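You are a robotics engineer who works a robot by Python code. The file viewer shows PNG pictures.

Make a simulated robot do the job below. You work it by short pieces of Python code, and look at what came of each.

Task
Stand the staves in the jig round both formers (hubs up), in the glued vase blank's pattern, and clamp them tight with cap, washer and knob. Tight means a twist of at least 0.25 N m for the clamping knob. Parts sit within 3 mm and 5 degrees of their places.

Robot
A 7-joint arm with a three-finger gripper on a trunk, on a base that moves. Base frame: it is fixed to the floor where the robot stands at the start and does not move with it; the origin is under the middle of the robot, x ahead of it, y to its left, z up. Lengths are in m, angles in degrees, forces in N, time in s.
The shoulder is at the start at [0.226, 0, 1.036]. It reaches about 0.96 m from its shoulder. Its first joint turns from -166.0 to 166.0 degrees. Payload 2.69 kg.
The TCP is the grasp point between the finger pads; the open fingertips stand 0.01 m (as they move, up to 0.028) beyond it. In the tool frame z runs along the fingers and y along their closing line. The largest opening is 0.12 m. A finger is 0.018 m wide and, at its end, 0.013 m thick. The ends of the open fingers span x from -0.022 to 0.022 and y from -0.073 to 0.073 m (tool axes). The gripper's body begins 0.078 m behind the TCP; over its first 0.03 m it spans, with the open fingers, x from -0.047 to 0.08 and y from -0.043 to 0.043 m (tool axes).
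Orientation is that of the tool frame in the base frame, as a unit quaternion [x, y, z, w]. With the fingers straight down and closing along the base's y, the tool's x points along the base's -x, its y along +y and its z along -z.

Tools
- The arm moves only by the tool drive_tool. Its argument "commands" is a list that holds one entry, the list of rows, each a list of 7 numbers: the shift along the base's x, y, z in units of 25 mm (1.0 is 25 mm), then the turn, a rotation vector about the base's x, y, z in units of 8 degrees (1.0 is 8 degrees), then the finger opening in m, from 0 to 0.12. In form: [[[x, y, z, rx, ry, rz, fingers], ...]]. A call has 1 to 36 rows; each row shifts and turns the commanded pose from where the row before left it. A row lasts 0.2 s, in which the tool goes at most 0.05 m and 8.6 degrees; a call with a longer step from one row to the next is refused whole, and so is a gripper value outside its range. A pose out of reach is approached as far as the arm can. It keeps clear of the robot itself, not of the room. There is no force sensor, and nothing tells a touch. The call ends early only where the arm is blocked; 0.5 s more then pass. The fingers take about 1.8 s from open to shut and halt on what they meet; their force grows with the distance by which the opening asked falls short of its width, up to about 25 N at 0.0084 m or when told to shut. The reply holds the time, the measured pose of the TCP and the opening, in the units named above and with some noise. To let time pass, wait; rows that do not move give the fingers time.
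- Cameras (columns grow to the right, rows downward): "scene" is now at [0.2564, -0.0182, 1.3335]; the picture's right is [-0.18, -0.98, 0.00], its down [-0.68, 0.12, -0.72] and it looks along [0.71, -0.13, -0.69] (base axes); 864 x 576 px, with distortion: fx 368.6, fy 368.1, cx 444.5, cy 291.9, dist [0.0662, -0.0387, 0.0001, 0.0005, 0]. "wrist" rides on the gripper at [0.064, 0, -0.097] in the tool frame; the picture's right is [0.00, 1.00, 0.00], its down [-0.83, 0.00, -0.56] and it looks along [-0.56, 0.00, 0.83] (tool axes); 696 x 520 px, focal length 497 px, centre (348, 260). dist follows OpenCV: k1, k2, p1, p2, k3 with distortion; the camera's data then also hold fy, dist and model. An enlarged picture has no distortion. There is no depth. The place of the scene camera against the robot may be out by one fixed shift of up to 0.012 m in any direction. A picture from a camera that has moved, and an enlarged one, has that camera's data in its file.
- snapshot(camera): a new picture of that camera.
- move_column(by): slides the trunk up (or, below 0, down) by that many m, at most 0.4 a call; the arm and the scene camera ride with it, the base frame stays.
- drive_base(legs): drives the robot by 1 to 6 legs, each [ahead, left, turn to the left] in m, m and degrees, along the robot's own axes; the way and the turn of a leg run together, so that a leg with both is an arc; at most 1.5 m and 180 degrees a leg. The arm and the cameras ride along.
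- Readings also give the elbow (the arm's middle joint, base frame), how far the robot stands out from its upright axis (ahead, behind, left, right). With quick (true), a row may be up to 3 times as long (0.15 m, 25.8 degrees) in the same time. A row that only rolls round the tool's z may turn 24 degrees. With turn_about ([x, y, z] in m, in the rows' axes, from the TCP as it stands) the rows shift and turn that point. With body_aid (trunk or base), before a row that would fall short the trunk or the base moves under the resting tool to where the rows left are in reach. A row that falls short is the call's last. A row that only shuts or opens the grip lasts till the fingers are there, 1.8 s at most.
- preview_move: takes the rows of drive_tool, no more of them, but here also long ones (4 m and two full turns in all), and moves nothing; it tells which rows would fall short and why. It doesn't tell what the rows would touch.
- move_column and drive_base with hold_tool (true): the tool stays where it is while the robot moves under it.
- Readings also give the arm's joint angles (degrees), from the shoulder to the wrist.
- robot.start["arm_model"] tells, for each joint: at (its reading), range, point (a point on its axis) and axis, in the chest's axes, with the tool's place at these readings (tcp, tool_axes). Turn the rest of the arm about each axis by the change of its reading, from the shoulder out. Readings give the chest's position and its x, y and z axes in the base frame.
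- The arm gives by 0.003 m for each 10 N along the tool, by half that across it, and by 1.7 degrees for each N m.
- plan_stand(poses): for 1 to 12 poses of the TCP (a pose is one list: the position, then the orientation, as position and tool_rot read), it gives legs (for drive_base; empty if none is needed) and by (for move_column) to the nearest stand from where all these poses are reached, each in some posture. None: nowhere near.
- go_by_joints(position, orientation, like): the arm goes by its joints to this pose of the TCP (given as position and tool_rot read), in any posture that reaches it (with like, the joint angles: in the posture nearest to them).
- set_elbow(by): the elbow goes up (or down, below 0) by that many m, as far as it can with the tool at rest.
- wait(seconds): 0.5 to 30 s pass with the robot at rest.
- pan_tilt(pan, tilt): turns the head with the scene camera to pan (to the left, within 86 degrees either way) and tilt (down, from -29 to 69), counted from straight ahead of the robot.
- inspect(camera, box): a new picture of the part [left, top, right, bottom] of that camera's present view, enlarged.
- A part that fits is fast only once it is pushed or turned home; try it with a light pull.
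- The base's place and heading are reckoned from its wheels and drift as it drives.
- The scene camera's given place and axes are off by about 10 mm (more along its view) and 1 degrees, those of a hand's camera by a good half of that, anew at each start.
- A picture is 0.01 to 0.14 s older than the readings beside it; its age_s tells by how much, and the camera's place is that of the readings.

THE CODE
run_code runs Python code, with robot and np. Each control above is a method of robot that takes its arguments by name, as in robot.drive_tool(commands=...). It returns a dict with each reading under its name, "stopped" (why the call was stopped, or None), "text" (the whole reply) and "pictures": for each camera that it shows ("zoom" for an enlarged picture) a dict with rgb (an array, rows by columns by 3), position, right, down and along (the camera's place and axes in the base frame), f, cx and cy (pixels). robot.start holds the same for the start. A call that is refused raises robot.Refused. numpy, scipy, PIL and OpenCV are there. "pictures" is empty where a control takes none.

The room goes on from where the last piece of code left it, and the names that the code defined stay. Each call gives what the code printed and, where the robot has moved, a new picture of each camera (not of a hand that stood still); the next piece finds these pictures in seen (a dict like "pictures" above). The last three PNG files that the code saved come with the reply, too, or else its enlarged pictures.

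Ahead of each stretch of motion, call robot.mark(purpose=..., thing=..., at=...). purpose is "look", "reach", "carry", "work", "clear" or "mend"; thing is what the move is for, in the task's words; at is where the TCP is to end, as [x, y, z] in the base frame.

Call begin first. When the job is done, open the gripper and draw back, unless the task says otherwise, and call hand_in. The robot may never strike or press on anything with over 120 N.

Request:
begin()

```text
The code runs in /workdir/runs/start0.
time: 0.0
position: [0.2855, -0.3118, 1.0754]
tool_rot: [0.0, 1.0, -0.001, 0.0]
gripper_width: 0.1198
joint angles: [16.2, 104.6, 50.7, 120.5, 54.9, 113.6, 30.5]
elbow: [0.5482, -0.1231, 1.1483]
trunk travel left (down, up): [-0.613, 0.0]
robot x, y, heading: [0.0001, 0.0023, -0.1]
stands out: [0.614, 0.306, 0.306, 0.392]
chest position: [0.1267, -0.0005, 1.0362]
chest axes: [[1.0, 0.0, 0.0], [0.0, 1.0, 0.0], [0.0, 0.0, 1.0]]
head pan, tilt: [-10.2, 43.6]
at 0 s; pictures: scene, wrist
```

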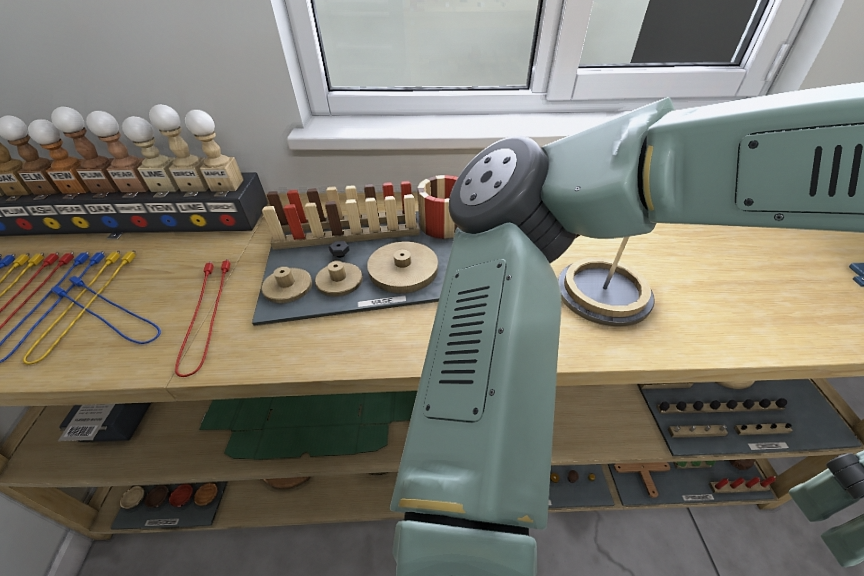

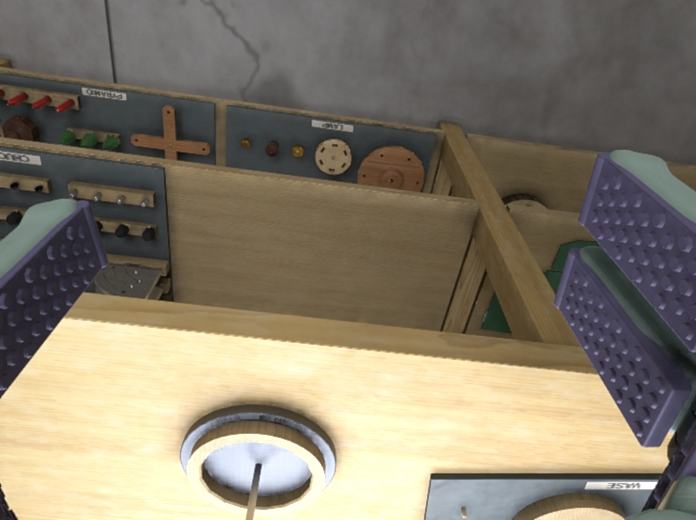

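```python
print(robot.start.keys())
for k,v in robot.start.items():
    if k not in ('pictures',): print(k, v)
for k,v in robot.start['pictures'].items():
    print(k,{a:b for a,b in v.items() if a!='rgb'})
r=robot.inspect(camera='scene',box=[240,160,480,330])
r2=robot.inspect(camera='scene',box=[530,210,690,340])
print(r['text'])
print({a:b for a,b in r['pictures']['zoom'].items() if a!='rgb'})
```

```text
dict_keys(['stopped', 'text', 'time', 'position', 'tool_rot', 'gripper_width', 'joint angles', 'elbow', 'trunk travel left (down, up)', 'robot x, y, heading', 'stands out', 'chest position', 'chest axes', 'head pan, tilt', 'pictures', 'arm_model'])
stopped None
text time: 0.0
position: [0.2855, -0.3118, 1.0754]
tool_rot: [0.0, 1.0, -0.001, 0.0]
gripper_width: 0.1198
joint angles: [16.2, 104.6, 50.7, 120.5, 54.9, 113.6, 30.5]
elbow: [0.5482, -0.1231, 1.1483]
trunk travel left (down, up): [-0.613, 0.0]
robot x, y, heading: [0.0001, 0.0023, -0.1]
stands out: [0.614, 0.306, 0.306, 0.392]
chest position: [0.1267, -0.0005, 1.0362]
chest axes: [[1.0, 0.0, 0.0], [0.0, 1.0, 0.0], [0.0, 0.0, 1.0]]
head pan, tilt: [-10.2, 43.6]
time 0.0
position [0.2855, -0.3118, 1.0754]
tool_rot [0.0, 1.0, -0.001, 0.0]
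gripper_width 0.1198
joint angles [16.2, 104.6, 50.7, 120.5, 54.9, 113.6, 30.5]
elbow [0.5482, -0.1231, 1.1483]
trunk travel left (down, up) [-0.613, 0.0]
robot x, y, heading [0.0001, 0.0023, -0.1]
stands out [0.614, 0.306, 0.306, 0.392]
chest position [0.1267, -0.0005, 1.0362]
chest axes [[1.0, 0.0, 0.0], [0.0, 1.0, 0.0], [0.0, 0.0, 1.0]]
head pan, tilt [-10.2, 43.6]
arm_model {'at': [16.23, 104.56, 50.74, 120.48, 54.88, 113.6, 30.51], 'range': [[-164.0, 164.0], [-66.0, 124.0], [-147.0, 147.0], [2.0, 147.0], [-164.0, 164.0], [-115.0, 115.0], [-172.0, 172.0]], 'point': [[0.1, 0.0, 0.1], [0.1, 0.0, 0.0], [0.2004, -0.0292, 0.0271], [0.4215, -0.122, 0.1121], [0.3522, -0.1964, 0.1768], [0.159, -0.3102, 0.2748], [0.159, -0.3103, 0.2048]], 'axis': [[0.0, 0.0, -1.0], [-0.2795, -0.9602, 0.0], [0.9293, -0.2705, 0.2513], [0.01, -0.662, -0.7494], [-0.7895, -0.4652, 0.4004], [0.5077, -0.8615, 0.0001], [0.0, -0.0001, -1.0]], 'slides': [False, False, False, False, False, False, False], 'tcp': [0.159, -0.3103, 0.0394], 'tool_axes': [[-1.0, 0.0, 0.0], [0.0, 1.0, -0.0001], [0.0, -0.0001, -1.0]]}
scene {'position': array([ 0.2564, -0.0182,  1.3335]), 'right': array([-0.1778, -0.9841,  0.    ]), 'down': array([-0.6785,  0.1226, -0.7243]), 'along': array([ 0.7128, -0.1288, -0.6895]), 'f': 368.6, 'cx': 444.5, 'cy': 291.9, 'fy': 368.1, 'dist': array([ 0.0662, -0.0387,  0.0001,  0.0005,  0.    ]), 'model': 'radial', 'age_s': 0.031}
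wrist {'position': array([ 0.2217, -0.311 ,  1.1721]), 'right': array([-4.6e-03,  1.0e+00, -4.0e-04]), 'down': array([0.8314, 0.004 , 0.5558]), 'along': array([ 0.5557,  0.0022, -0.8314]), 'f': 497.2, 'cx': 348.0, 'cy': 260.0, 'age_s': 0.034}
3.41 times; it has an f, cx and cy of its own
{'position': array([ 0.2564, -0.0182,  1.3335]), 'right': array([-0.1778, -0.9841,  0.    ]), 'down': array([-0.6785,  0.1226, -0.7243]), 'along': array([ 0.7128, -0.1288, -0.6895]), 'f': 1255.5, 'cx': 714.3, 'cy': 446.2, 'age_s': 0.031}
at 0 s; pictures: 002_zoom.png, 003_zoom.png
```

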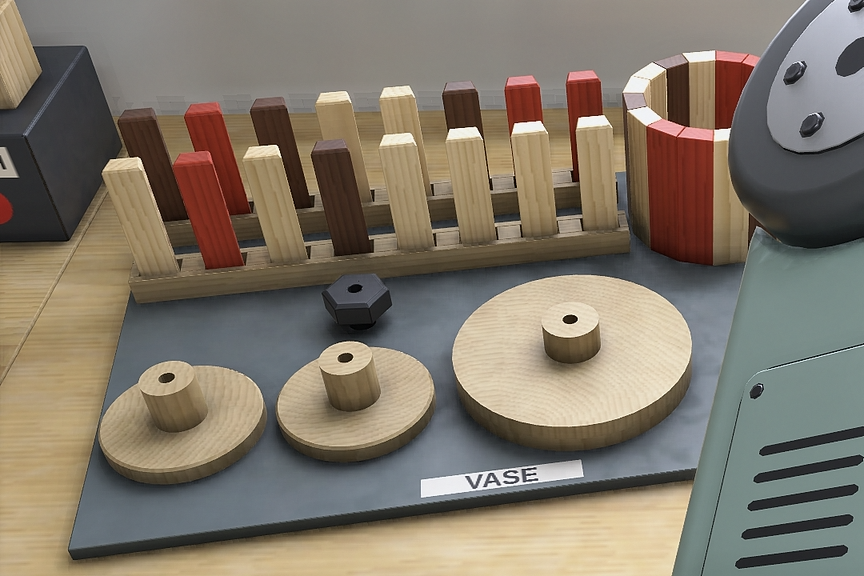

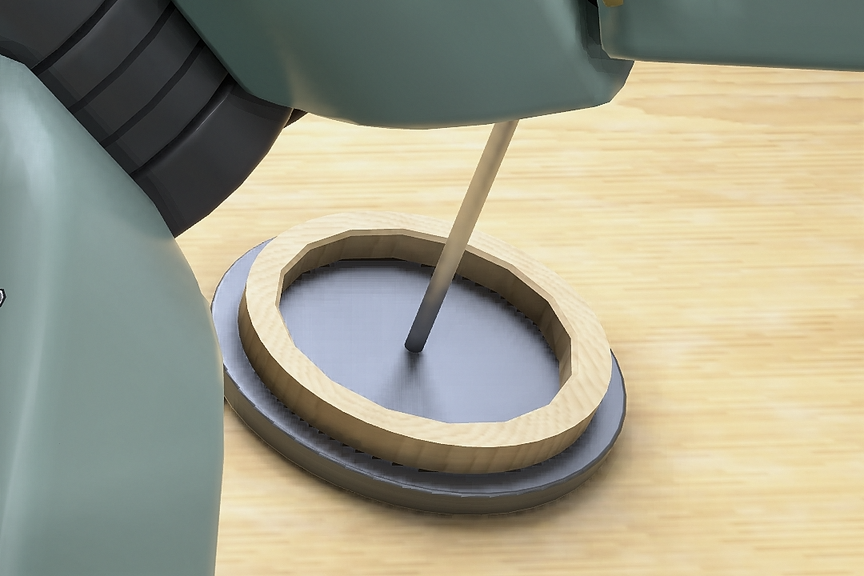

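```python
import os, pickle
from PIL import Image
print(os.listdir('.'))
z1=r['pictures']['zoom']; z2=r2['pictures']['zoom']
r3=robot.inspect(camera='wrist',box=[160,380,360,520]); z3=r3['pictures']['zoom']
r4=robot.inspect(camera='wrist',box=[420,420,696,520]); z4=r4['pictures']['zoom']
r5=robot.inspect(camera='scene',box=[380,160,490,250]); z5=r5['pictures']['zoom']
```

```text
['now.json', '.link', '.new', '.mark', '.shown', 'printed.txt', 'pics']
at 0 s; pictures: 004_zoom.png, 005_zoom.png, 006_zoom.png
```

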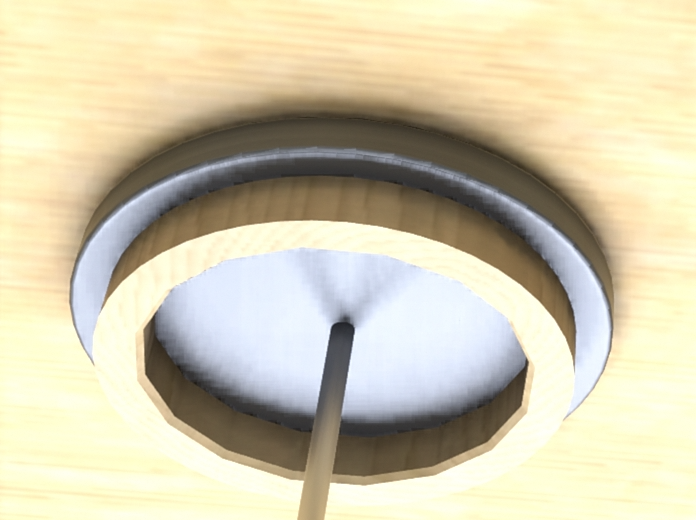

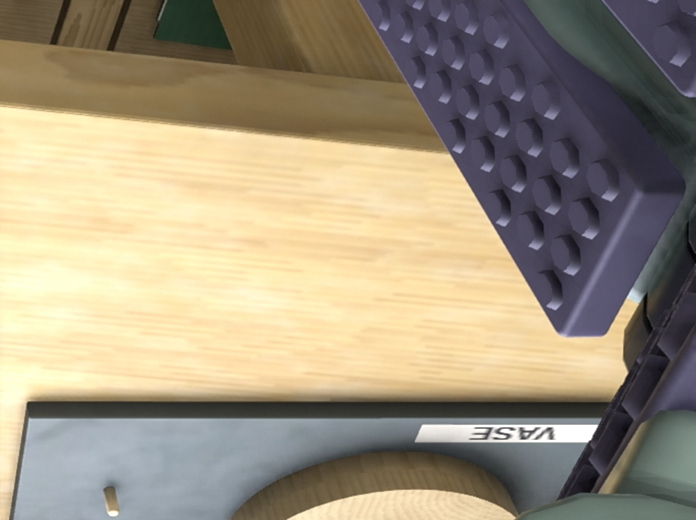

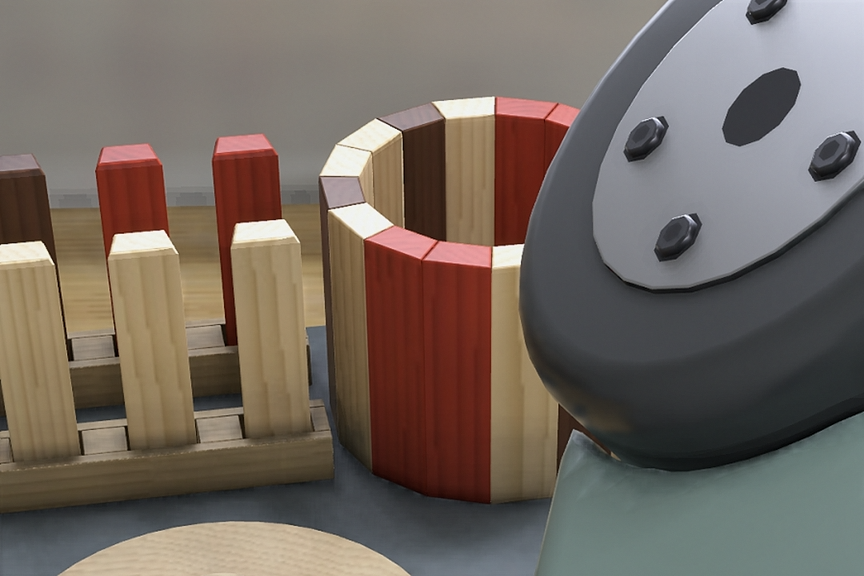

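```python
import cv2
from scipy.spatial.transform import Rotation as Rot
def ray(p,u,v):
    if 'dist' in p and p.get('dist') is not None:
        K=np.array([[p['f'],0,p['cx']],[0,p.get('fy',p['f']),p['cy']],[0,0,1.]])
        x,y=cv2.undistortPoints(np.array([[[u,v]]],float),K,np.array(p['dist']))[0,0]
    else:
        x=(u-p['cx'])/p['f']; y=(v-p['cy'])/p['f']
    d=x*np.array(p['right'])+y*np.array(p['down'])+np.array(p['along'])
    return np.array(p['position']),d/np.linalg.norm(d)
def onz(p,u,v,z):
    o,d=ray(p,u,v); return o+d*(z-o[2])/d[2]
def tri(*obs):
    A=np.zeros((3,3));b=np.zeros(3);rs=[]
    for p,u,v in obs:
        o,d=ray(p,u,v);M=np.eye(3)-np.outer(d,d);A+=M;b+=M@o;rs.append((o,M))
    X=np.linalg.solve(A,b)
    return X,[round(float(np.linalg.norm(M@(X-o))),4) for o,M in rs]
def proj(p,X):
    X=np.atleast_2d(X)-np.array(p['position'])
    x=X@np.array(p['right']);y=X@np.array(p['down']);z=X@np.array(p['along'])
    x=x/z;y=y/z
    if 'dist' in p and p.get('dist') is not None:
        k1,k2,p1,p2,k3=p['dist'];r2=x*x+y*y;s=1+k1*r2+k2*r2*r2+k3*r2**3
        x,y=x*s+2*p1*x*y+p2*(r2+2*x*x),y*s+p1*(r2+2*y*y)+2*p2*x*y
    return np.stack([p['cx']+p['f']*x,p['cy']+p.get('fy',p['f'])*y],-1)
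np.set_printoptions(precision=4,suppress=True,linewidth=150)
S0=robot.start['pictures']['scene'];W0=robot.start['pictures']['wrist']
print('rod base',tri((z2,414,348),(z3,343,327)))
print('label R-front',tri((z1,583,476),(z4,421,425)))
for z in (0.76,):
  for n,(u,v) in dict(trayFL=(70,550),f1=(167,378),f2=(345,358),cap=(570,319),knob=(355,289)).items(): print(n,onz(z1,u,v,z))
```

```text
rod base (array([ 0.709 , -0.4076,  0.8485]), [0.0031, 0.0031])
label R-front (array([ 0.7548, -0.0334,  0.8384]), [0.0021, 0.0021])
trayFL [0.8288 0.2775 0.76  ]
f1 [0.986  0.2407 0.76  ]
f2 [0.9863 0.1184 0.76  ]
cap [ 1.0029 -0.0444  0.76  ]
knob [1.0692 0.1135 0.76  ]
at 0 s; pictures: none, as the robot has not moved
```

```python
for n,(u,v,z) in dict(trayFL=(70,550,.84),f1=(167,378,.875),f2=(345,358,.875),cap=(570,319,.875),knob=(355,289,.865),
   rackFL=(135,303,.84),rackFR=(630,252,.84),sF0=(122,162,.92),sF7=(594,120,.92),sB0=(137,113,.92),sB7=(582,75,.92),blank=(690,263,.84)).items(): print(n,onz(z1,u,v,z))
print('peg',onz(W0,464,514,.85))
print('table edge',onz(S0,100,392,.835),onz(S0,800,367,.835), onz(W0,80,318,.835),onz(W0,600,372,.835))
print('wall',onz(S0,700,225,.835),onz(z1,430,113,.835))
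print('jig',[onz(z2,u,v,.8485) for u,v in [(211,330),(626,400),(414,348)]])
print('ring',[onz(z2,u,v,.865) for u,v in [(245,290),(612,365),(283,290),(572,360)]])
```

```text
trayFL [0.749  0.2362 0.84  ]
f1 [0.8397 0.1888 0.875 ]
f2 [0.8399 0.091  0.875 ]
cap [ 0.8532 -0.0391  0.875 ]
knob [0.9204 0.0894 0.865 ]
rackFL [0.9657 0.2349 0.84  ]
rackFR [ 0.9654 -0.088   0.84  ]
sF0 [1.0041 0.2239 0.92  ]
sF7 [ 1.0038 -0.0729  0.92  ]
sB0 [1.0668 0.2239 0.92  ]
sB7 [ 1.0672 -0.0716  0.92  ]
blank [ 0.9455 -0.1261  0.84  ]
peg [ 0.7978 -0.1713  0.85  ]
table edge [0.6496 0.434  0.835 ] [ 0.5028 -0.6324  0.835 ] [ 0.5099 -0.5469  0.835 ] [ 0.5751 -0.0677  0.835 ]
wall [ 0.89  -0.744  0.835] [1.1918 0.0435 0.835 ]
jig [array([ 0.7391, -0.3291,  0.8485]), array([ 0.6672, -0.4829,  0.8485]), array([ 0.7126, -0.411 ,  0.8485])]
ring [array([ 0.7444, -0.3432,  0.865 ]), array([ 0.6729, -0.4732,  0.865 ]), array([ 0.7414, -0.3595,  0.865 ]), array([ 0.6786, -0.4586,  0.865 ])]
at 0 s; pictures: none, as the robot has not moved
```

```python
AM=robot.start['arm_model']
Q0=np.array(AM['at']);PT=np.array(AM['point']);AX=np.array(AM['axis']);AX/=np.linalg.norm(AX,axis=1)[:,None]
RNG=np.array(AM['range']);TCP0=np.array(AM['tcp']);TA0=np.array(AM['tool_axes']).T
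def fk(q,allp=False):
    R=np.eye(3);t=np.zeros(3);pts=[];axs=[]
    for i in range(7):
        pts.append(R@PT[i]+t);axs.append(R@AX[i])
        Ri=Rot.from_rotvec(AX[i]*np.radians(q[i]-Q0[i])).as_matrix()
        t=R@(PT[i]-Ri@PT[i])+t;R=R@Ri
    if allp: return R@TCP0+t,R@TA0,np.array(pts),np.array(axs)
    return R@TCP0+t,R@TA0
def Rdown(phi):
    # fingers down; tool +y (two-finger side) points at heading phi (deg) in base frame
    a=np.radians(phi);y=np.array([np.cos(a),np.sin(a),0]);z=np.array([0,0,-1.]);return np.stack([np.cross(y,z),y,z],1)
def quat(R): return [float(v) for v in Rot.from_matrix(R).as_quat()]
poses=[[1.067,0.224,0.91]+quat(Rdown(180)),[1.067,0.224,1.0]+quat(Rdown(180)),[1.067,-0.07,0.91]+quat(Rdown(180)),[0.84,0.19,0.87]+quat(Rdown(90)),
 [0.71,-0.41,1.05]+quat(Rdown(90)),[0.66,-0.41,0.92]+quat(Rdown(180)),[0.76,-0.41,0.92]+quat(Rdown(0)),[0.71,-0.46,0.92]+quat(Rdown(-90)),[0.71,-0.36,0.92]+quat(Rdown(90))]
print(robot.plan_stand(poses=poses)['text'])
print(fk(Q0)[0]+np.array(robot.start['chest position']))
p,R,pts,axs=fk(np.zeros(7),True);print(p,R,pts,axs,sep='\n')
```

```text
legs: [[0.225, 0.0, 0.0]]
by: 0.0
[ 0.2857 -0.3108  1.0756]
[ 0.0998  0.     -0.9553]
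[[-1.     -0.0001 -0.0001]
 [-0.0001  1.      0.    ]
 [ 0.0001  0.     -1.    ]]
[[ 0.1     0.      0.1   ]
 [ 0.1     0.      0.    ]
 [ 0.0999  0.     -0.108 ]
 [ 0.1352  0.0001 -0.36  ]
 [ 0.0999  0.     -0.4752]
 [ 0.0999  0.0001 -0.7199]
 [ 0.0998 -0.     -0.7899]]
[[ 0.      0.     -1.    ]
 [ 0.     -1.      0.    ]
 [-0.0001  0.     -1.    ]
 [ 0.     -1.     -0.    ]
 [-0.0001  0.     -1.    ]
 [ 0.0001 -1.     -0.    ]
 [-0.0001  0.     -1.    ]]
at 0 s; pictures: scene, wrist
```

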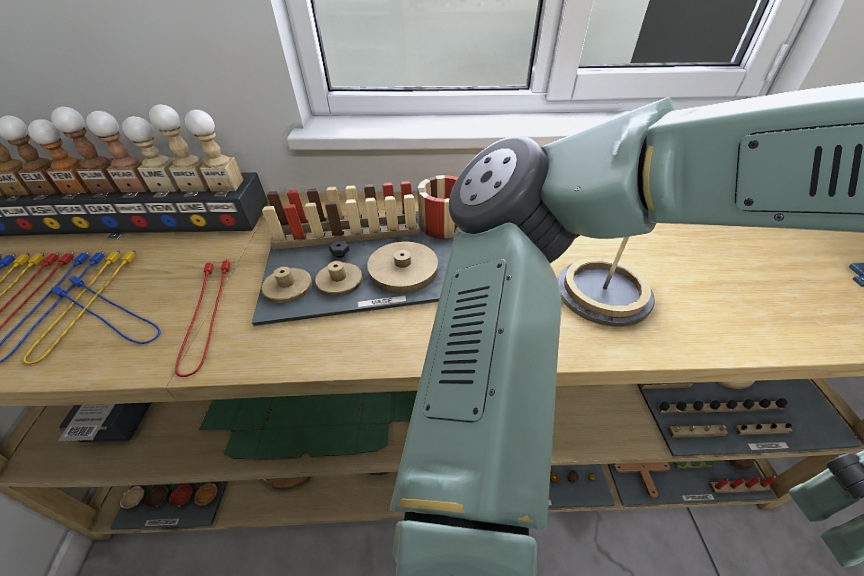

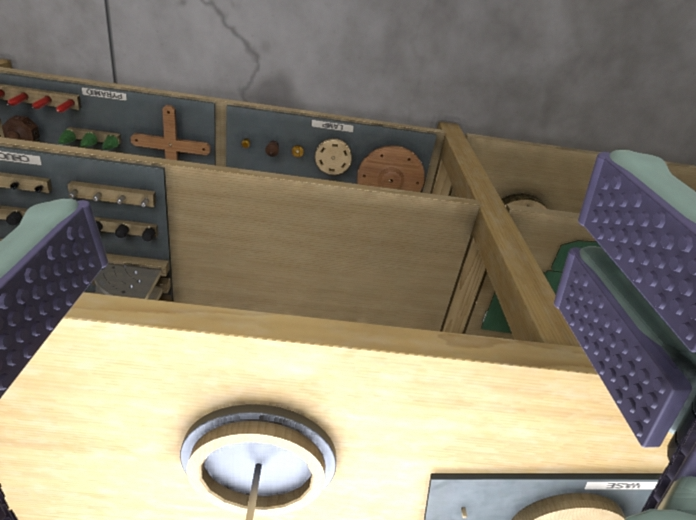

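```python
from scipy.optimize import least_squares
def ik(pos,R,chest,q0,ez=None):
    def f(q):
        p,Rq,pts,_=fk(q,True)
        e=[*(p+chest-pos)*1000,*Rot.from_matrix(Rq@R.T).as_rotvec()*500]
        if ez is not None: e.append((pts[3][2]+chest[2]-ez)*20)
        e+=list((q-q0)*0.002)
        return e
    lo=RNG[:,0].copy();hi=RNG[:,1].copy();lo[6]=-400;hi[6]=400
    s=least_squares(f,np.clip(q0,lo+1e-3,hi-1e-3),bounds=(lo,hi))
    return s.x,np.abs(s.fun[:6]).max()
for bx,by in [(0.235,0),(0.235,-0.03)]:
    ch=np.array([0.1267+bx,by,1.0362]);print(bx,by)
    for n,pos,phi in [('B0',[1.067,0.224,0.91],180),('B0up',[1.067,0.224,1.02],180),('F7',[1.0,-0.07,0.91],180),('f1',[0.84,0.19,0.87],90),('jigtop',[0.71,-0.41,1.05],90)]+[('s%d'%a,[0.71+0.048*np.cos(np.radians(a)),-0.41+0.048*np.sin(np.radians(a)),0.92],a) for a in (-45,0,90,180,270,315)]:
        q0=Q0.copy();q0[6]=Q0[6]+90-phi
        for ez in (1.15,1.22):
            q,e=ik(np.array(pos),Rdown(phi),ch,q0,ez);print(n,q.round(0),round(e,2),(fk(q,True)[2][3]+ch).round(2))
```

```text
0.235 0
B0 [-50. 110. 105.  62.  66.  87.  82.] 0.0 [0.71 0.24 1.15]
B0 [-41. 124. 138.  62.  36.  74.  93.] 0.0 [0.71 0.19 1.22]
B0up [-47. 108.  84.  50.  80. 106.  84.] 0.0 [0.72 0.23 1.15]
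B0up [-43. 123. 119.  50.  47.  92.  91.] 0.0 [0.71 0.19 1.22]
F7 [-39. 109.  92.  91.  71.  88.  39.] 0.0 [0.75 0.19 1.15]
F7 [-37. 122. 107.  91.  57.  75.  45.] 0.0 [0.73 0.16 1.22]
f1 [-87. 108.  90. 118.  74.  81. 150.] 0.0 [0.51 0.34 1.15]
f1 [-86. 121.  98. 118.  65.  69. 155.] 0.0 [0.52 0.31 1.22]
jigtop [  9. 106.  67.  95.  71. 110.  70.] 0.0 [ 0.79 -0.09  1.15]
jigtop [  5. 120.  79.  95.  59.  98.  76.] 0.0 [ 0.77 -0.06  1.22]
s-45 [  9. 108.  89.  95.  72.  89. 212.] 0.0 [ 0.79 -0.09  1.15]
s-45 [ 10. 122. 103.  95.  58.  77. 217.] 0.0 [ 0.76 -0.09  1.22]
s0 [  3. 108.  88.  99.  72.  89. 168.] 0.0 [ 0.8  -0.05  1.15]
s0 [  4. 122. 100.  99.  60.  77. 173.] 0.0 [ 0.77 -0.05  1.22]
s90 [ -4. 108.  83. 113.  71.  89.  69.] 0.0 [ 0.8  -0.01  1.15]
s90 [ -4. 121.  92. 113.  62.  77.  75.] 0.0 [ 0.77 -0.01  1.22]
s180 [  7. 108.  84. 110.  71.  89. -27.] 0.0 [ 0.8  -0.07  1.15]
s180 [  6. 121.  94. 110.  61.  77. -22.] 0.0 [ 0.77 -0.07  1.22]
s270 [  12.  108.   89.   96.   72.   89. -108.] 0.0 [ 0.79 -0.1   1.15]
s270 [  13.  122.  102.   96.   59.   77. -102.] 0.0 [ 0.76 -0.1   1.22]
s315 [   9.  108.   89.   95.   72.   89. -148.] 0.0 [ 0.79 -0.09  1.15]
s315 [  10.  122.  103.   95.   58.   77. -143.] 0.0 [ 0.76 -0.09  1.22]
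0.235 -0.03
B0 [-50. 110. 108.  57.  64.  87.  87.] 0.0 [0.71 0.21 1.15]
B0 [-39. 124. 145.  57.  30.  74.  99.] 0.0 [0.72 0.15 1.21]
B0up [-46. 108.  85.  45.  81. 106.  89.] 0.0 [0.72 0.19 1.15]
B0up [-41. 124. 129.  45.  40.  92.  98.] 0.0 [0.71 0.15 1.22]
F7 [-43. 109.  92.  92.  71.  88.  42.] 0.0 [0.74 0.18 1.15]
F7 [-41. 122. 106.  92.  57.  75.  48.] 0.0 [0.72 0.15 1.22]
f1 [-89. 108.  91. 116.  74.  81. 155.] 0.0 [0.5  0.31 1.15]
f1 [-88. 122. 100. 116.  64.  69. 160.] 0.0 [0.51 0.28 1.22]
jigtop [  4. 106.  66. 100.  69. 110.  69.] 0.0 [ 0.8  -0.09  1.15]
jigtop [ -1. 119.  76. 100.  58.  98.  75.] 0.0 [ 0.77 -0.06  1.22]
s-45 [  4. 108.  87. 100.  72.  89. 211.] 0.0 [ 0.8  -0.09  1.15]
s-45 [  4. 122.  99. 100.  60.  77. 216.] 0.0 [ 0.77 -0.09  1.22]
s0 [ -2. 108.  86. 105.  72.  89. 167.] 0.0 [ 0.8  -0.05  1.15]
s0 [ -2. 121.  97. 105.  61.  77. 173.] 0.0 [ 0.77 -0.05  1.22]
s90 [ -9. 108.  81. 118.  71.  89.  70.] 0.0 [ 0.8  -0.01  1.15]
s90 [-10. 121.  89. 118.  62.  77.  75.] 0.0 [ 0.77 -0.01  1.22]
s180 [  2. 108.  83. 115.  71.  89. -28.] 0.0 [ 0.8  -0.08  1.15]
s180 [  1. 121.  91. 115.  62.  77. -23.] 0.0 [ 0.77 -0.07  1.22]
s270 [   7.  108.   87.  102.   72.   89. -109.] 0.0 [ 0.8  -0.11  1.15]
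s270 [   8.  121.   98.  102.   60.   77. -104.] 0.0 [ 0.76 -0.11  1.22]
s315 [   4.  108.   87.  100.   72.   89. -149.] 0.0 [ 0.8  -0.09  1.15]
s315 [   4.  122.   99.  100.   60.   77. -144.] 0.0 [ 0.77 -0.09  1.22]
at 0 s; pictures: none, as the robot has not moved
```

```python
robot.mark(purpose='reach',thing='first former',at=[0.51,-0.31,1.075])
r=robot.drive_base(legs=[[0.225,0,0]]);print(r['text'])
```

```text
time: 2.0
position: [0.511, -0.3112, 1.0756]
tool_rot: [0.001, 1.0, -0.001, 0.0]
gripper_width: 0.1198
joint angles: [16.2, 104.6, 50.7, 120.5, 54.9, 113.6, 30.5]
elbow: [0.7755, -0.1238, 1.1481]
trunk travel left (down, up): [-0.613, 0.0]
robot x, y, heading: [0.2281, -0.0015, 0.1]
stands out: [0.614, 0.306, 0.306, 0.392]
chest position: [0.3529, -0.0, 1.0352]
chest axes: [[1.0, -0.002, -0.0002], [0.002, 1.0, 0.0], [0.0002, 0.0, 1.0]]
head pan, tilt: [-10.2, 43.6]
at 2 s; pictures: scene, wrist
```

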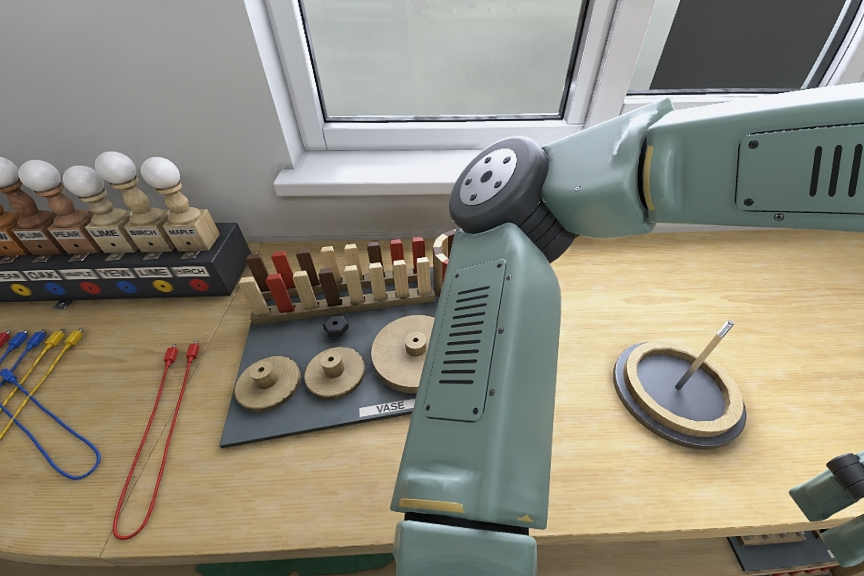

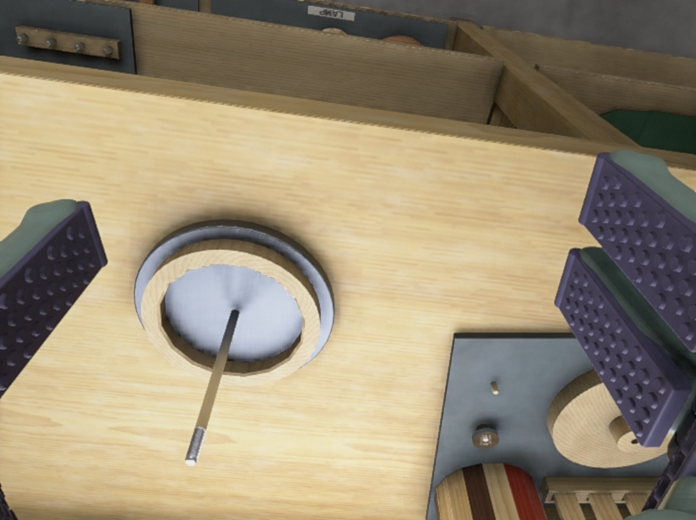

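```python
S1=seen['scene'];W1=seen['wrist'];R1=r
def zoom(cam,box): return robot.inspect(camera=cam,box=box)['pictures']['zoom']
w1j=zoom('wrist',[120,200,360,480]);w1w=zoom('wrist',[430,360,590,480]);s1j=zoom('scene',[590,305,790,455])
print(w1j['rgb'].shape,w1w['rgb'].shape,s1j['rgb'].shape)
```

```text
(520, 696, 3) (520, 696, 3) (576, 864, 3)
at 2 s; pictures: 011_zoom.png, 012_zoom.png, 013_zoom.png
```

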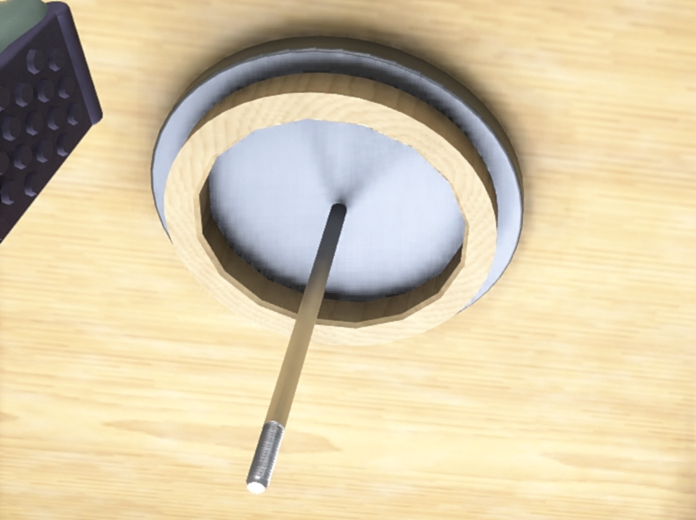

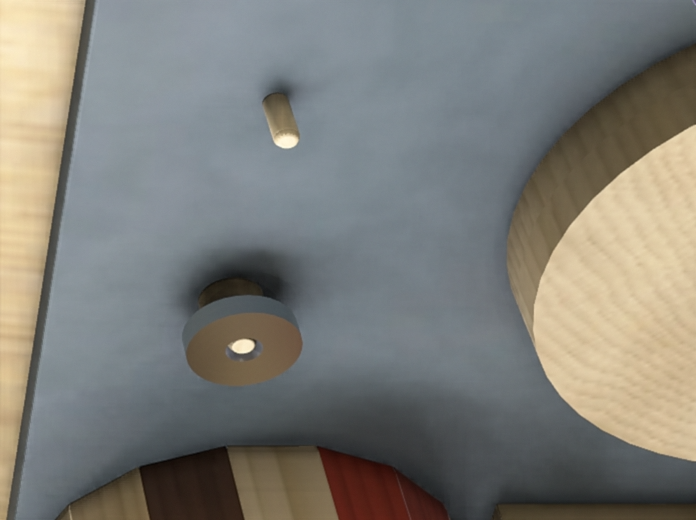

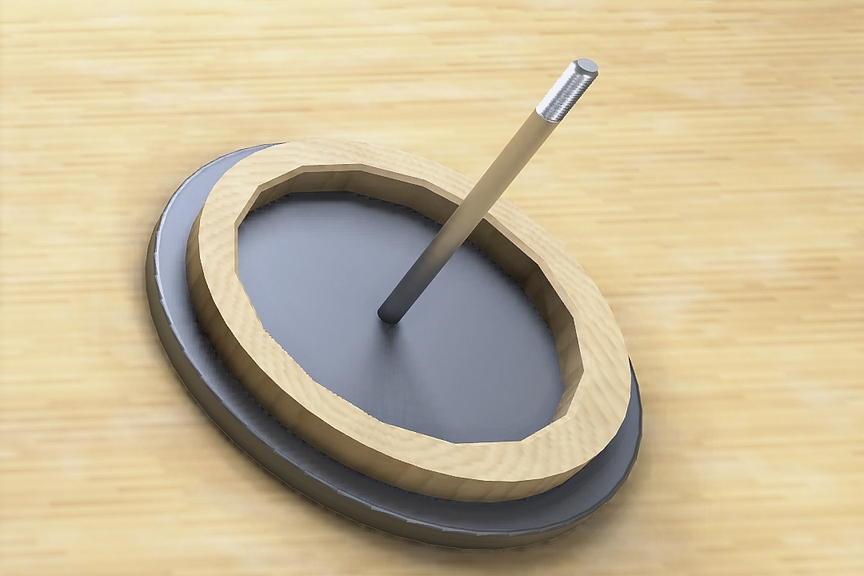

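```python
s1f=zoom('scene',[225,305,405,425]);s1s=zoom('scene',[235,215,445,335]);w1b=zoom('wrist',[420,430,560,520])
```

```text
at 2 s; pictures: 014_zoom.png, 015_zoom.png, 016_zoom.png
```

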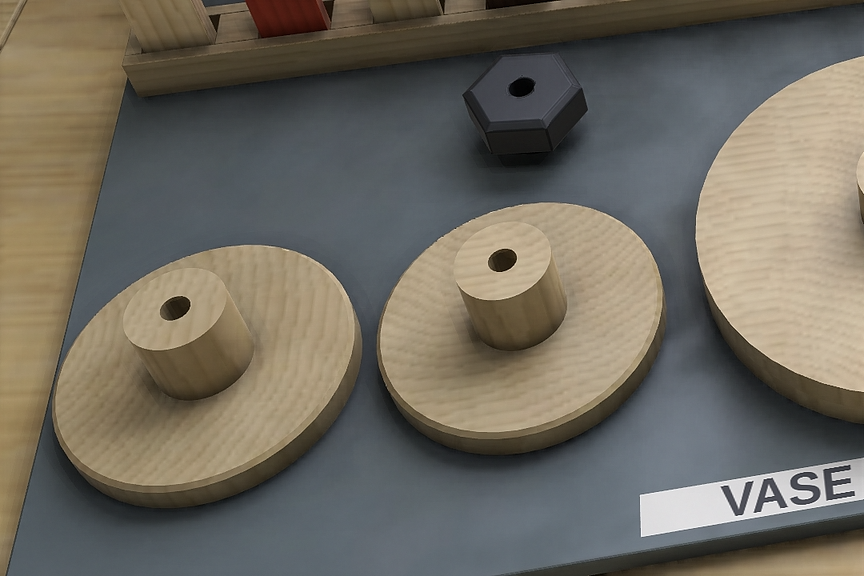

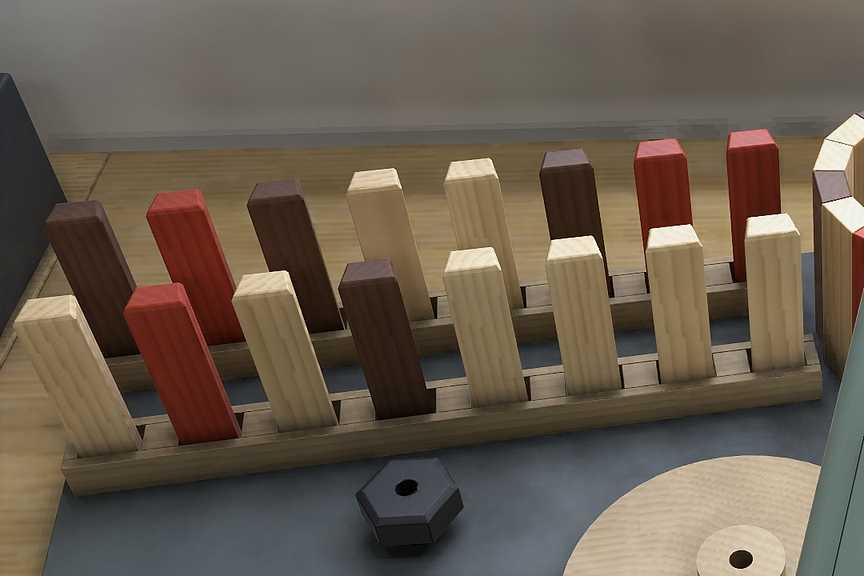

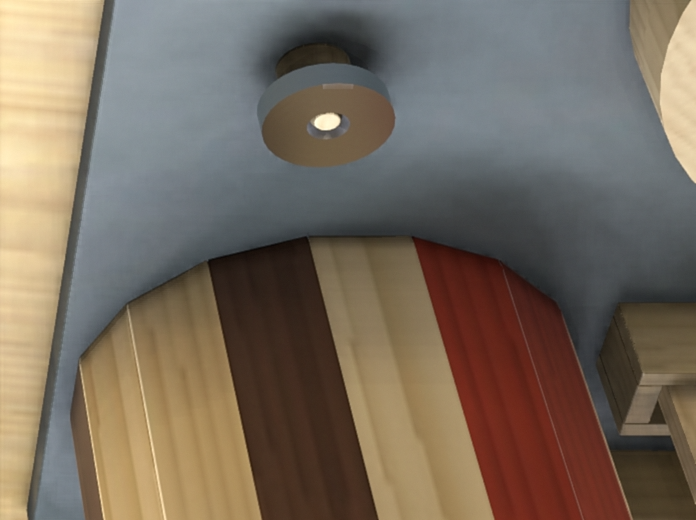

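```python
for i in range(5):
    s=robot.snapshot(camera='wrist');p=s['pictures']['wrist']
    print({k:v for k,v in s.items() if k not in('pictures','text')},p['position'],p['right'],p['down'],p['along'])
print(s['text'])
print(repr(p['position'].tolist()),p['right'].tolist())
print(open('now.json').read()[:1500])
print(os.listdir('pics'))
print('rod base',tri((z3,343,327),(w1j,339,208)),tri((z2,414,348),(s1j,388,315)))
print('rod top',tri((w1j,256,487),(s1j,587,66)))
print('f1',tri((z1,167,378),(s1f,175,308)),'f2',tri((z1,345,358),(s1f,502,260)),'knob',tri((z1,355,289),(s1f,522,87)),'cap',tri((z1,570,319),(s1s,741,559)))
print('B0',tri((z1,137,112),(s1s,77,209)),'B7',tri((z1,582,75),(s1s,752,136)),'F0',tri((z1,122,161),(s1s,47,306)),'F7',tri((z1,593,120),(s1s,772,223)))
```

```text
{'stopped': None, 'taken': ''} [ 0.4478 -0.3123  1.171 ] [-0.0018  1.     -0.0021] [0.831  0.0027 0.5563] [ 0.5563 -0.0008 -0.831 ]
{'stopped': None, 'taken': ''} [ 0.4478 -0.3123  1.171 ] [-0.0018  1.     -0.0021] [0.831  0.0027 0.5563] [ 0.5563 -0.0008 -0.831 ]
{'stopped': None, 'taken': ''} [ 0.4478 -0.3123  1.171 ] [-0.0018  1.     -0.0021] [0.831  0.0027 0.5563] [ 0.5563 -0.0008 -0.831 ]
{'stopped': None, 'taken': ''} [ 0.4478 -0.3123  1.171 ] [-0.0018  1.     -0.0021] [0.831  0.0027 0.5563] [ 0.5563 -0.0008 -0.831 ]
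{'stopped': None, 'taken': ''} [ 0.4478 -0.3123  1.171 ] [-0.0018  1.     -0.0021] [0.831  0.0027 0.5563] [ 0.5563 -0.0008 -0.831 ]
taken
[0.4478, -0.3123, 1.171] [-0.0018, 1.0, -0.0021]
{"scene": "pics/010_scene", "wrist": "pics/010_wrist"}
['011_zoom.png', '001_scene.png', '012_zoom.json', '004_zoom.png', '013_zoom.json', '020_wrist.png', '000_scene.png', '003_zoom.json', '005_zoom.png', '010_scene.png', '015_zoom.json', '010_wrist.png', '002_zoom.json', '021_wrist.json', '000_wrist.json', '000_scene.json', '018_wrist.json', '001_wrist.json', '012_zoom.png', '011_zoom.json', '001_wrist.png', '014_zoom.json', '008_wrist.png', '017_wrist.json', '014_zoom.png', '000_wrist.png', '019_wrist.png', '016_zoom.json', '016_zoom.png', '008_wrist.json', '020_wrist.json', '008_scene.png', '021_wrist.png', '019_wrist.json', '006_zoom.json', '006_zoom.png', '017_wrist.png', '004_zoom.json', '010_scene.json', '013_zoom.png', '018_wrist.png', '008_scene.json', '003_zoom.png', '002_zoom.png', '010_wrist.json', '005_zoom.json', '015_zoom.png', '001_scene.json']
rod base (array([ 0.7313, -0.4117,  0.8305]), [0.0009, 0.0009]) (array([ 0.7311, -0.4271,  0.829 ]), [0.0003, 0.0003])
rod top (array([ 0.7184, -0.4091,  0.9919]), [0.0034, 0.0034])
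f1 (array([0.8493, 0.1916, 0.8672]), [0.0007, 0.0007]) f2 (array([0.8494, 0.092 , 0.8674]), [0.0008, 0.0008]) knob (array([0.937 , 0.0913, 0.8531]), [0.0008, 0.0008]) cap (array([ 0.8616, -0.0401,  0.8686]), [0.0007, 0.0007])
B0 (array([1.0594, 0.2202, 0.9238]), [0.0015, 0.0015]) B7 (array([ 1.0569, -0.072 ,  0.9254]), [0.0012, 0.0012]) F0 (array([0.9919, 0.2186, 0.9268]), [0.0013, 0.0013]) F7 (array([ 0.9902, -0.0722,  0.9277]), [0.0009, 0.0009])
at 2 s; pictures: none, as the robot has not moved
```

```python
from scipy.interpolate import CubicSpline, PchipInterpolator
LOG=[];VIEWS={}
CMD=dict(p=np.array([0.5114,-0.3115,1.0752]),phi=90.,g=0.12)
def rows_for(wps,v=0.04,w=8.0,ease=True,start=None,nmin=2,gfrac=(0,1)):
    # wps: list of (x,y,z,phi,grip); smooth path through them
    s0=start or CMD
    P=np.array([[*s0['p'],s0['phi'],s0['g']]]+[list(a) for a in wps],float)
    d=np.maximum(np.linalg.norm(np.diff(P[:,:3],axis=0),axis=1)/v,np.abs(np.diff(P[:,3]))/w)+1e-6
    t=np.r_[0,np.cumsum(d)]
    f=PchipInterpolator(t,P,axis=0)
    tt=np.linspace(0,t[-1],2000);D=f(tt)
    c=np.r_[0,np.cumsum(np.maximum(np.linalg.norm(np.diff(D[:,:3],axis=0),axis=1)/v,np.abs(np.diff(D[:,3]))/w)+1e-9)]
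    n=max(nmin,int(np.ceil(c[-1]+(1.0 if ease else 0))))
    wt=np.ones(n)
    if ease and n>=3: wt[0]=0.55;wt[-1]=0.45
    u=np.r_[0,np.cumsum(wt)]/wt.sum()*c[-1]
    Q=f(np.interp(u,c,tt));Q[-1]=P[-1];Q[0]=P[0]
    dQ=np.diff(Q,axis=0)
    return [[*(dQ[i,:3]/0.025),0.,0.,dQ[i,3]/8.,float(np.clip(Q[i+1,4],0,0.12))] for i in range(n)]
def send(rows,name=None,verbose=True,**kw):
    rows=[[float(x) for x in r_] for r_ in rows]
    r=robot.drive_tool(commands=[rows],**kw)
    a=np.array(rows)
    CMD['p']=CMD['p']+a[:,:3].sum(0)*0.025;CMD['phi']+=a[:,5].sum()*8;CMD['g']=a[-1,6]
    Rm=Rot.from_quat(r['tool_rot']).as_matrix()
    e=dict(name=name,cmd=CMD['p'].copy(),phi=CMD['phi'],g=CMD['g'],r={k:v for k,v in r.items() if k!='pictures'},pics=r['pictures'])
    LOG.append(e)
    if name: VIEWS[name]=e
    ch=np.array(r['chest position']);CA=np.array(r['chest axes']).T
    pf,Rf=fk(np.array(r['joint angles']))
    if verbose:
        print(name,'t',r['time'],'cmd',CMD['p'],round(CMD['phi'],1),'err mm',((np.array(r['position'])-CMD['p'])*1000).round(1),'rot',np.degrees(Rot.from_matrix(Rm@Rdown(CMD['phi']).T).as_rotvec()).round(2),'fk',((pf+ch-CMD['p'])*1000).round(1),'w',r['gripper_width'],'q',r['joint angles'],'stop',r['stopped'])
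    return r
def go(wps,name=None,**kw):
    return send(rows_for(wps,**kw),name)
def preview(rows): print(robot.preview_move(commands=[[[float(x) for x in r_] for r_ in rows]])['text'])
VIEWS['W1']=dict(name='W1',cmd=CMD['p'].copy(),phi=90.,g=0.12,r={k:v for k,v in R1.items() if k!='pictures'},pics=dict(wrist=W1,scene=S1))
preview(rows_for([(0.62,-0.30,1.07,90,0.12),(0.74,-0.16,1.06,120,0.12),(0.82,-0.02,1.01,155,0.08),(0.849,0.092,0.95,180,0.055),(0.849,0.092,0.88,180,0.055)]))
robot.mark(purpose='reach',thing='first former',at=[0.849,0.092,0.88])
r=go([(0.62,-0.30,1.07,90,0.12)],'a1');print(r['text'],r['pictures'].keys())
```

```text
every row is in reach
a1 t 3.4 cmd [ 0.62 -0.3   1.07] 90.0 err mm [0.5 1.5 0.9] rot [-0.11  0.11 -0.11] fk [1.8 0.5 1.1] w 0.1198 q [-4.5, 110.1, 56.6, 116.9, 55.4, 107.8, 56.0] stop None
time: 3.4
position: [0.6205, -0.2985, 1.0709]
tool_rot: [0.001, 1.0, -0.001, -0.001]
gripper_width: 0.1198
joint angles: [-4.5, 110.1, 56.6, 116.9, 55.4, 107.8, 56.0]
elbow: [0.7876, -0.0028, 1.1761]
joints allow a turn about the tool's z of: [120.0, -230.0]
trunk travel left (down, up): [-0.613, 0.0]
robot x, y, heading: [0.2311, 0.0034, -0.2]
stands out: [0.635, 0.306, 0.306, 0.38]
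chest position: [0.3536, -0.001, 1.0355]
chest axes: [[1.0, -0.0021, 0.0], [0.0021, 1.0, 0.0001], [0.0, -0.0001, 1.0]]
head pan, tilt: [-10.2, 43.6] dict_keys([])
at 3 s; pictures: scene, wrist
```

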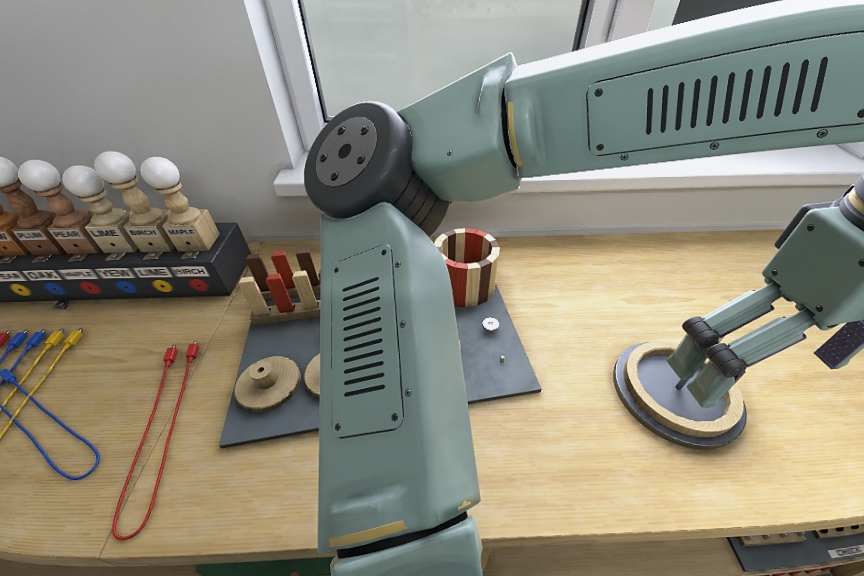

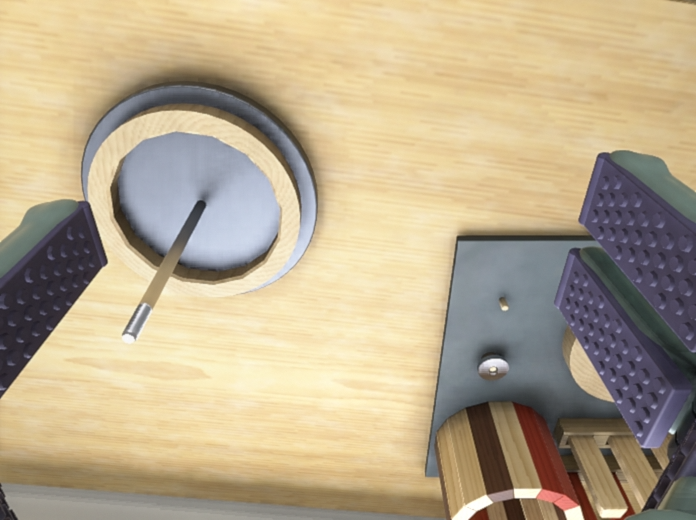

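```python
def snap(name,scene=False):
    e=VIEWS[name];e['pics']['wrist']=robot.snapshot(camera='wrist')['pictures']['wrist']
    if scene: e['pics']['scene']=robot.snapshot(camera='scene')['pictures']['scene']
    return e['pics']['wrist']
snap('a1',True)
VIEWS['W1']['z']=dict(j=w1j,w=w1w,b=w1b)
VIEWS['a1']['z']=dict(j=zoom('wrist',[70,75,330,300]),top=zoom('wrist',[85,280,201,367]))
s2b=zoom('scene',[410,215,560,375])
s2b2=zoom('scene',[420,220,520,300])
```

```text
at 3 s; pictures: 028_zoom.png, 029_zoom.png, 030_zoom.png
```

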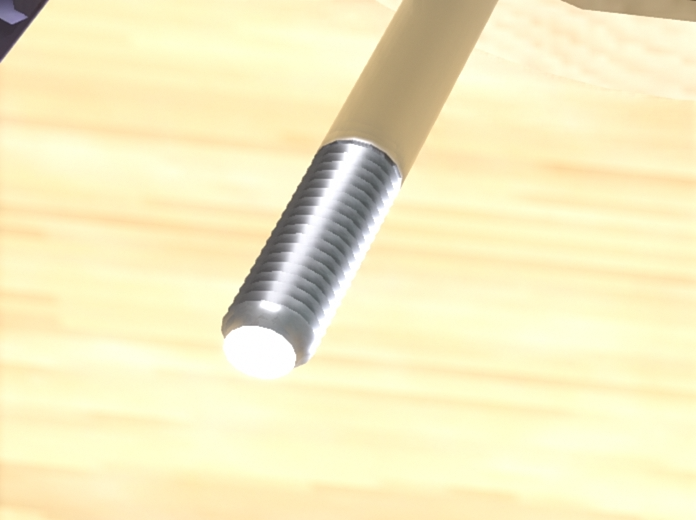

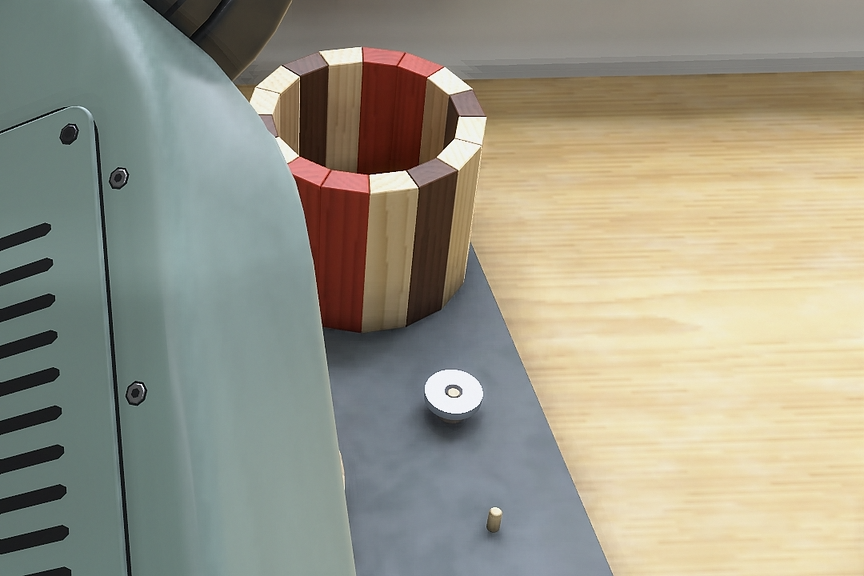

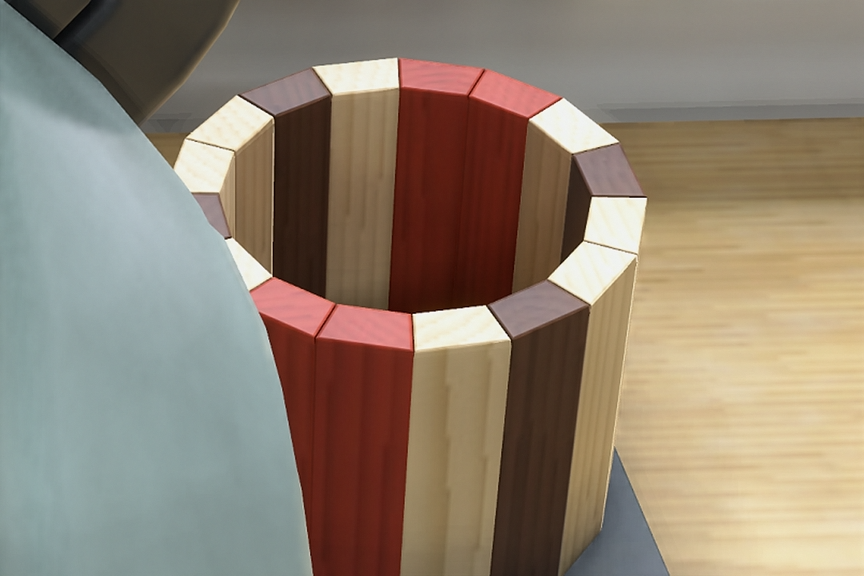

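```python
r=go([(0.68,-0.24,1.06,102,0.12),(0.75,-0.13,1.04,125,0.12)],'a2');p=snap('a2',True)
Image.fromarray(p['rgb']).save('a2.png')
VIEWS['a2']['z']=dict(a=zoom('wrist',[100,60,448,320]),b=zoom('wrist',[250,60,598,320]),c=zoom('wrist',[174,260,522,520]))
s3j=zoom('scene',[600,305,790,455])
```

```text
a2 t 5.2 cmd [ 0.75 -0.13  1.04] 125.0 err mm [ 0.2 -0.1  1.5] rot [-0.22 -0.07 -0.2 ] fk [-0.4  0.5  1.8] w 0.1198 q [-44.9, 108.8, 57.6, 123.5, 55.6, 103.8, 56.5] stop None
at 5 s; pictures: scene, wrist, a2.png
```

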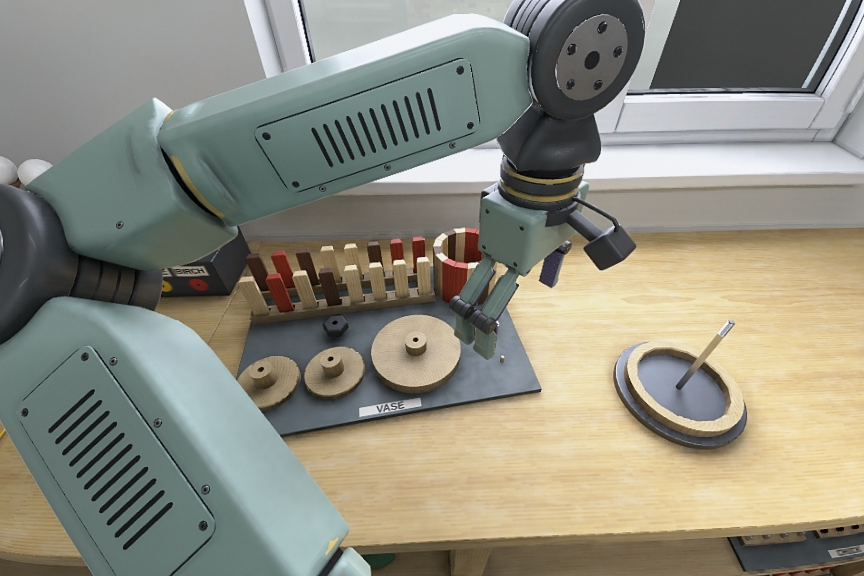

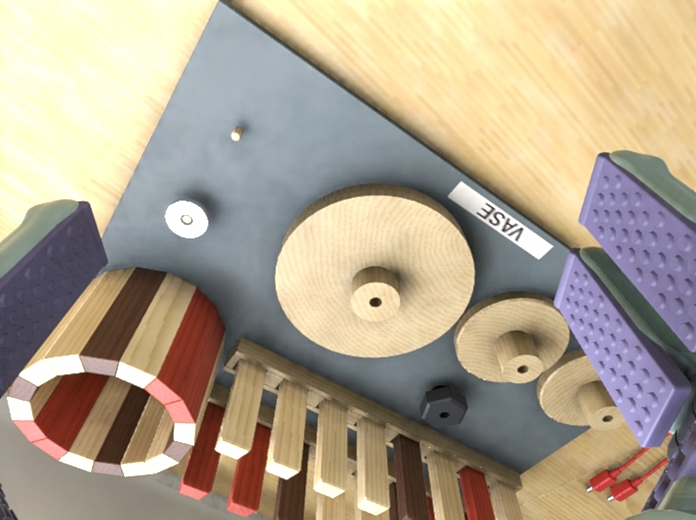

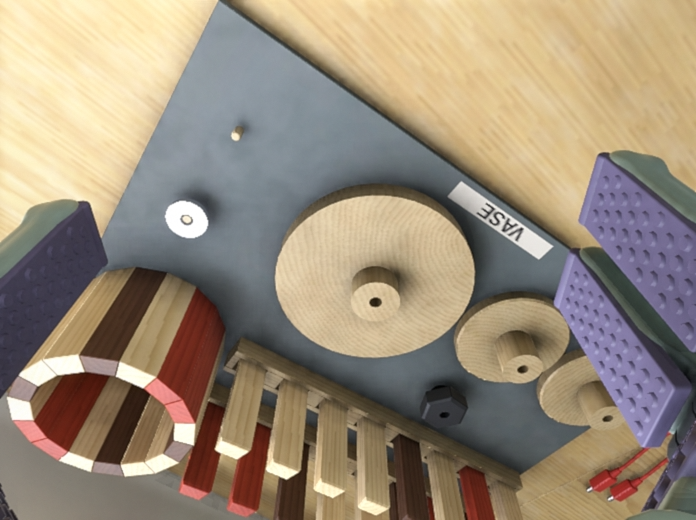

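```python
def hires(k=3,cam='wrist'):
    W,H=696,520
    base=robot.snapshot(camera=cam)['pictures'][cam]
    out=np.zeros((H*k,W*k,3),np.uint8);F=base['f']*k;CX=base['cx']*k;CY=base['cy']*k
    for i in range(k):
        for j in range(k):
            cxp=(j+.5)*W/k;cyp=(i+.5)*H/k;hw=W/k/2;hh=H/k/2
            z=zoom(cam,[cxp-hw,cyp-hh,cxp+hw,cyp+hh])
            s=F/z['f']
            M=np.array([[s,0,CX-s*z['cx']-j*W],[0,s,CY-s*z['cy']-i*H]])
            if i==0 and j==0 or (i==k-1 and j==k-1): print(z['f'],z['cx'],z['cy'],M.round(2).tolist())
            out[i*H:(i+1)*H,j*W:(j+1)*W]=cv2.warpAffine(z['rgb'],M,(W,H),flags=cv2.INTER_CUBIC,borderMode=cv2.BORDER_REPLICATE)
    p=dict(base);p.update(rgb=out,f=F,cx=CX,cy=CY);return p
import time;t0=time.time()
VIEWS['a2']['hi']=hires();print(time.time()-t0)
r=go([(0.80,-0.06,1.02,148,0.12),(0.835,0.0,1.0,168,0.12)],'a3');p=snap('a3',True)
VIEWS['a3']['hi']=hires()
Image.fromarray(VIEWS['a3']['hi']['rgb']).save('a3.png')
```

```text
1491.6 1044.0 780.0 [[1.0, 0.0, 0.0], [0.0, 1.0, 0.0]]
1491.6 -348.0 -260.0 [[1.0, 0.0, 0.0], [0.0, 1.0, 0.0]]
6.2148449420928955
a3 t 7.2 cmd [0.835 0.    1.   ] 168.0 err mm [ 0.3  0.6 -0.4] rot [ 0.    0.   -0.02] fk [0.8 2.5 1. ] w 0.1198 q [-63.0, 105.4, 66.6, 117.9, 65.0, 102.3, 41.0] stop None
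1491.6 1044.0 780.0 [[1.0, 0.0, 0.0], [0.0, 1.0, 0.0]]
1491.6 -348.0 -260.0 [[1.0, 0.0, 0.0], [0.0, 1.0, 0.0]]
at 7 s; pictures: scene, wrist
```

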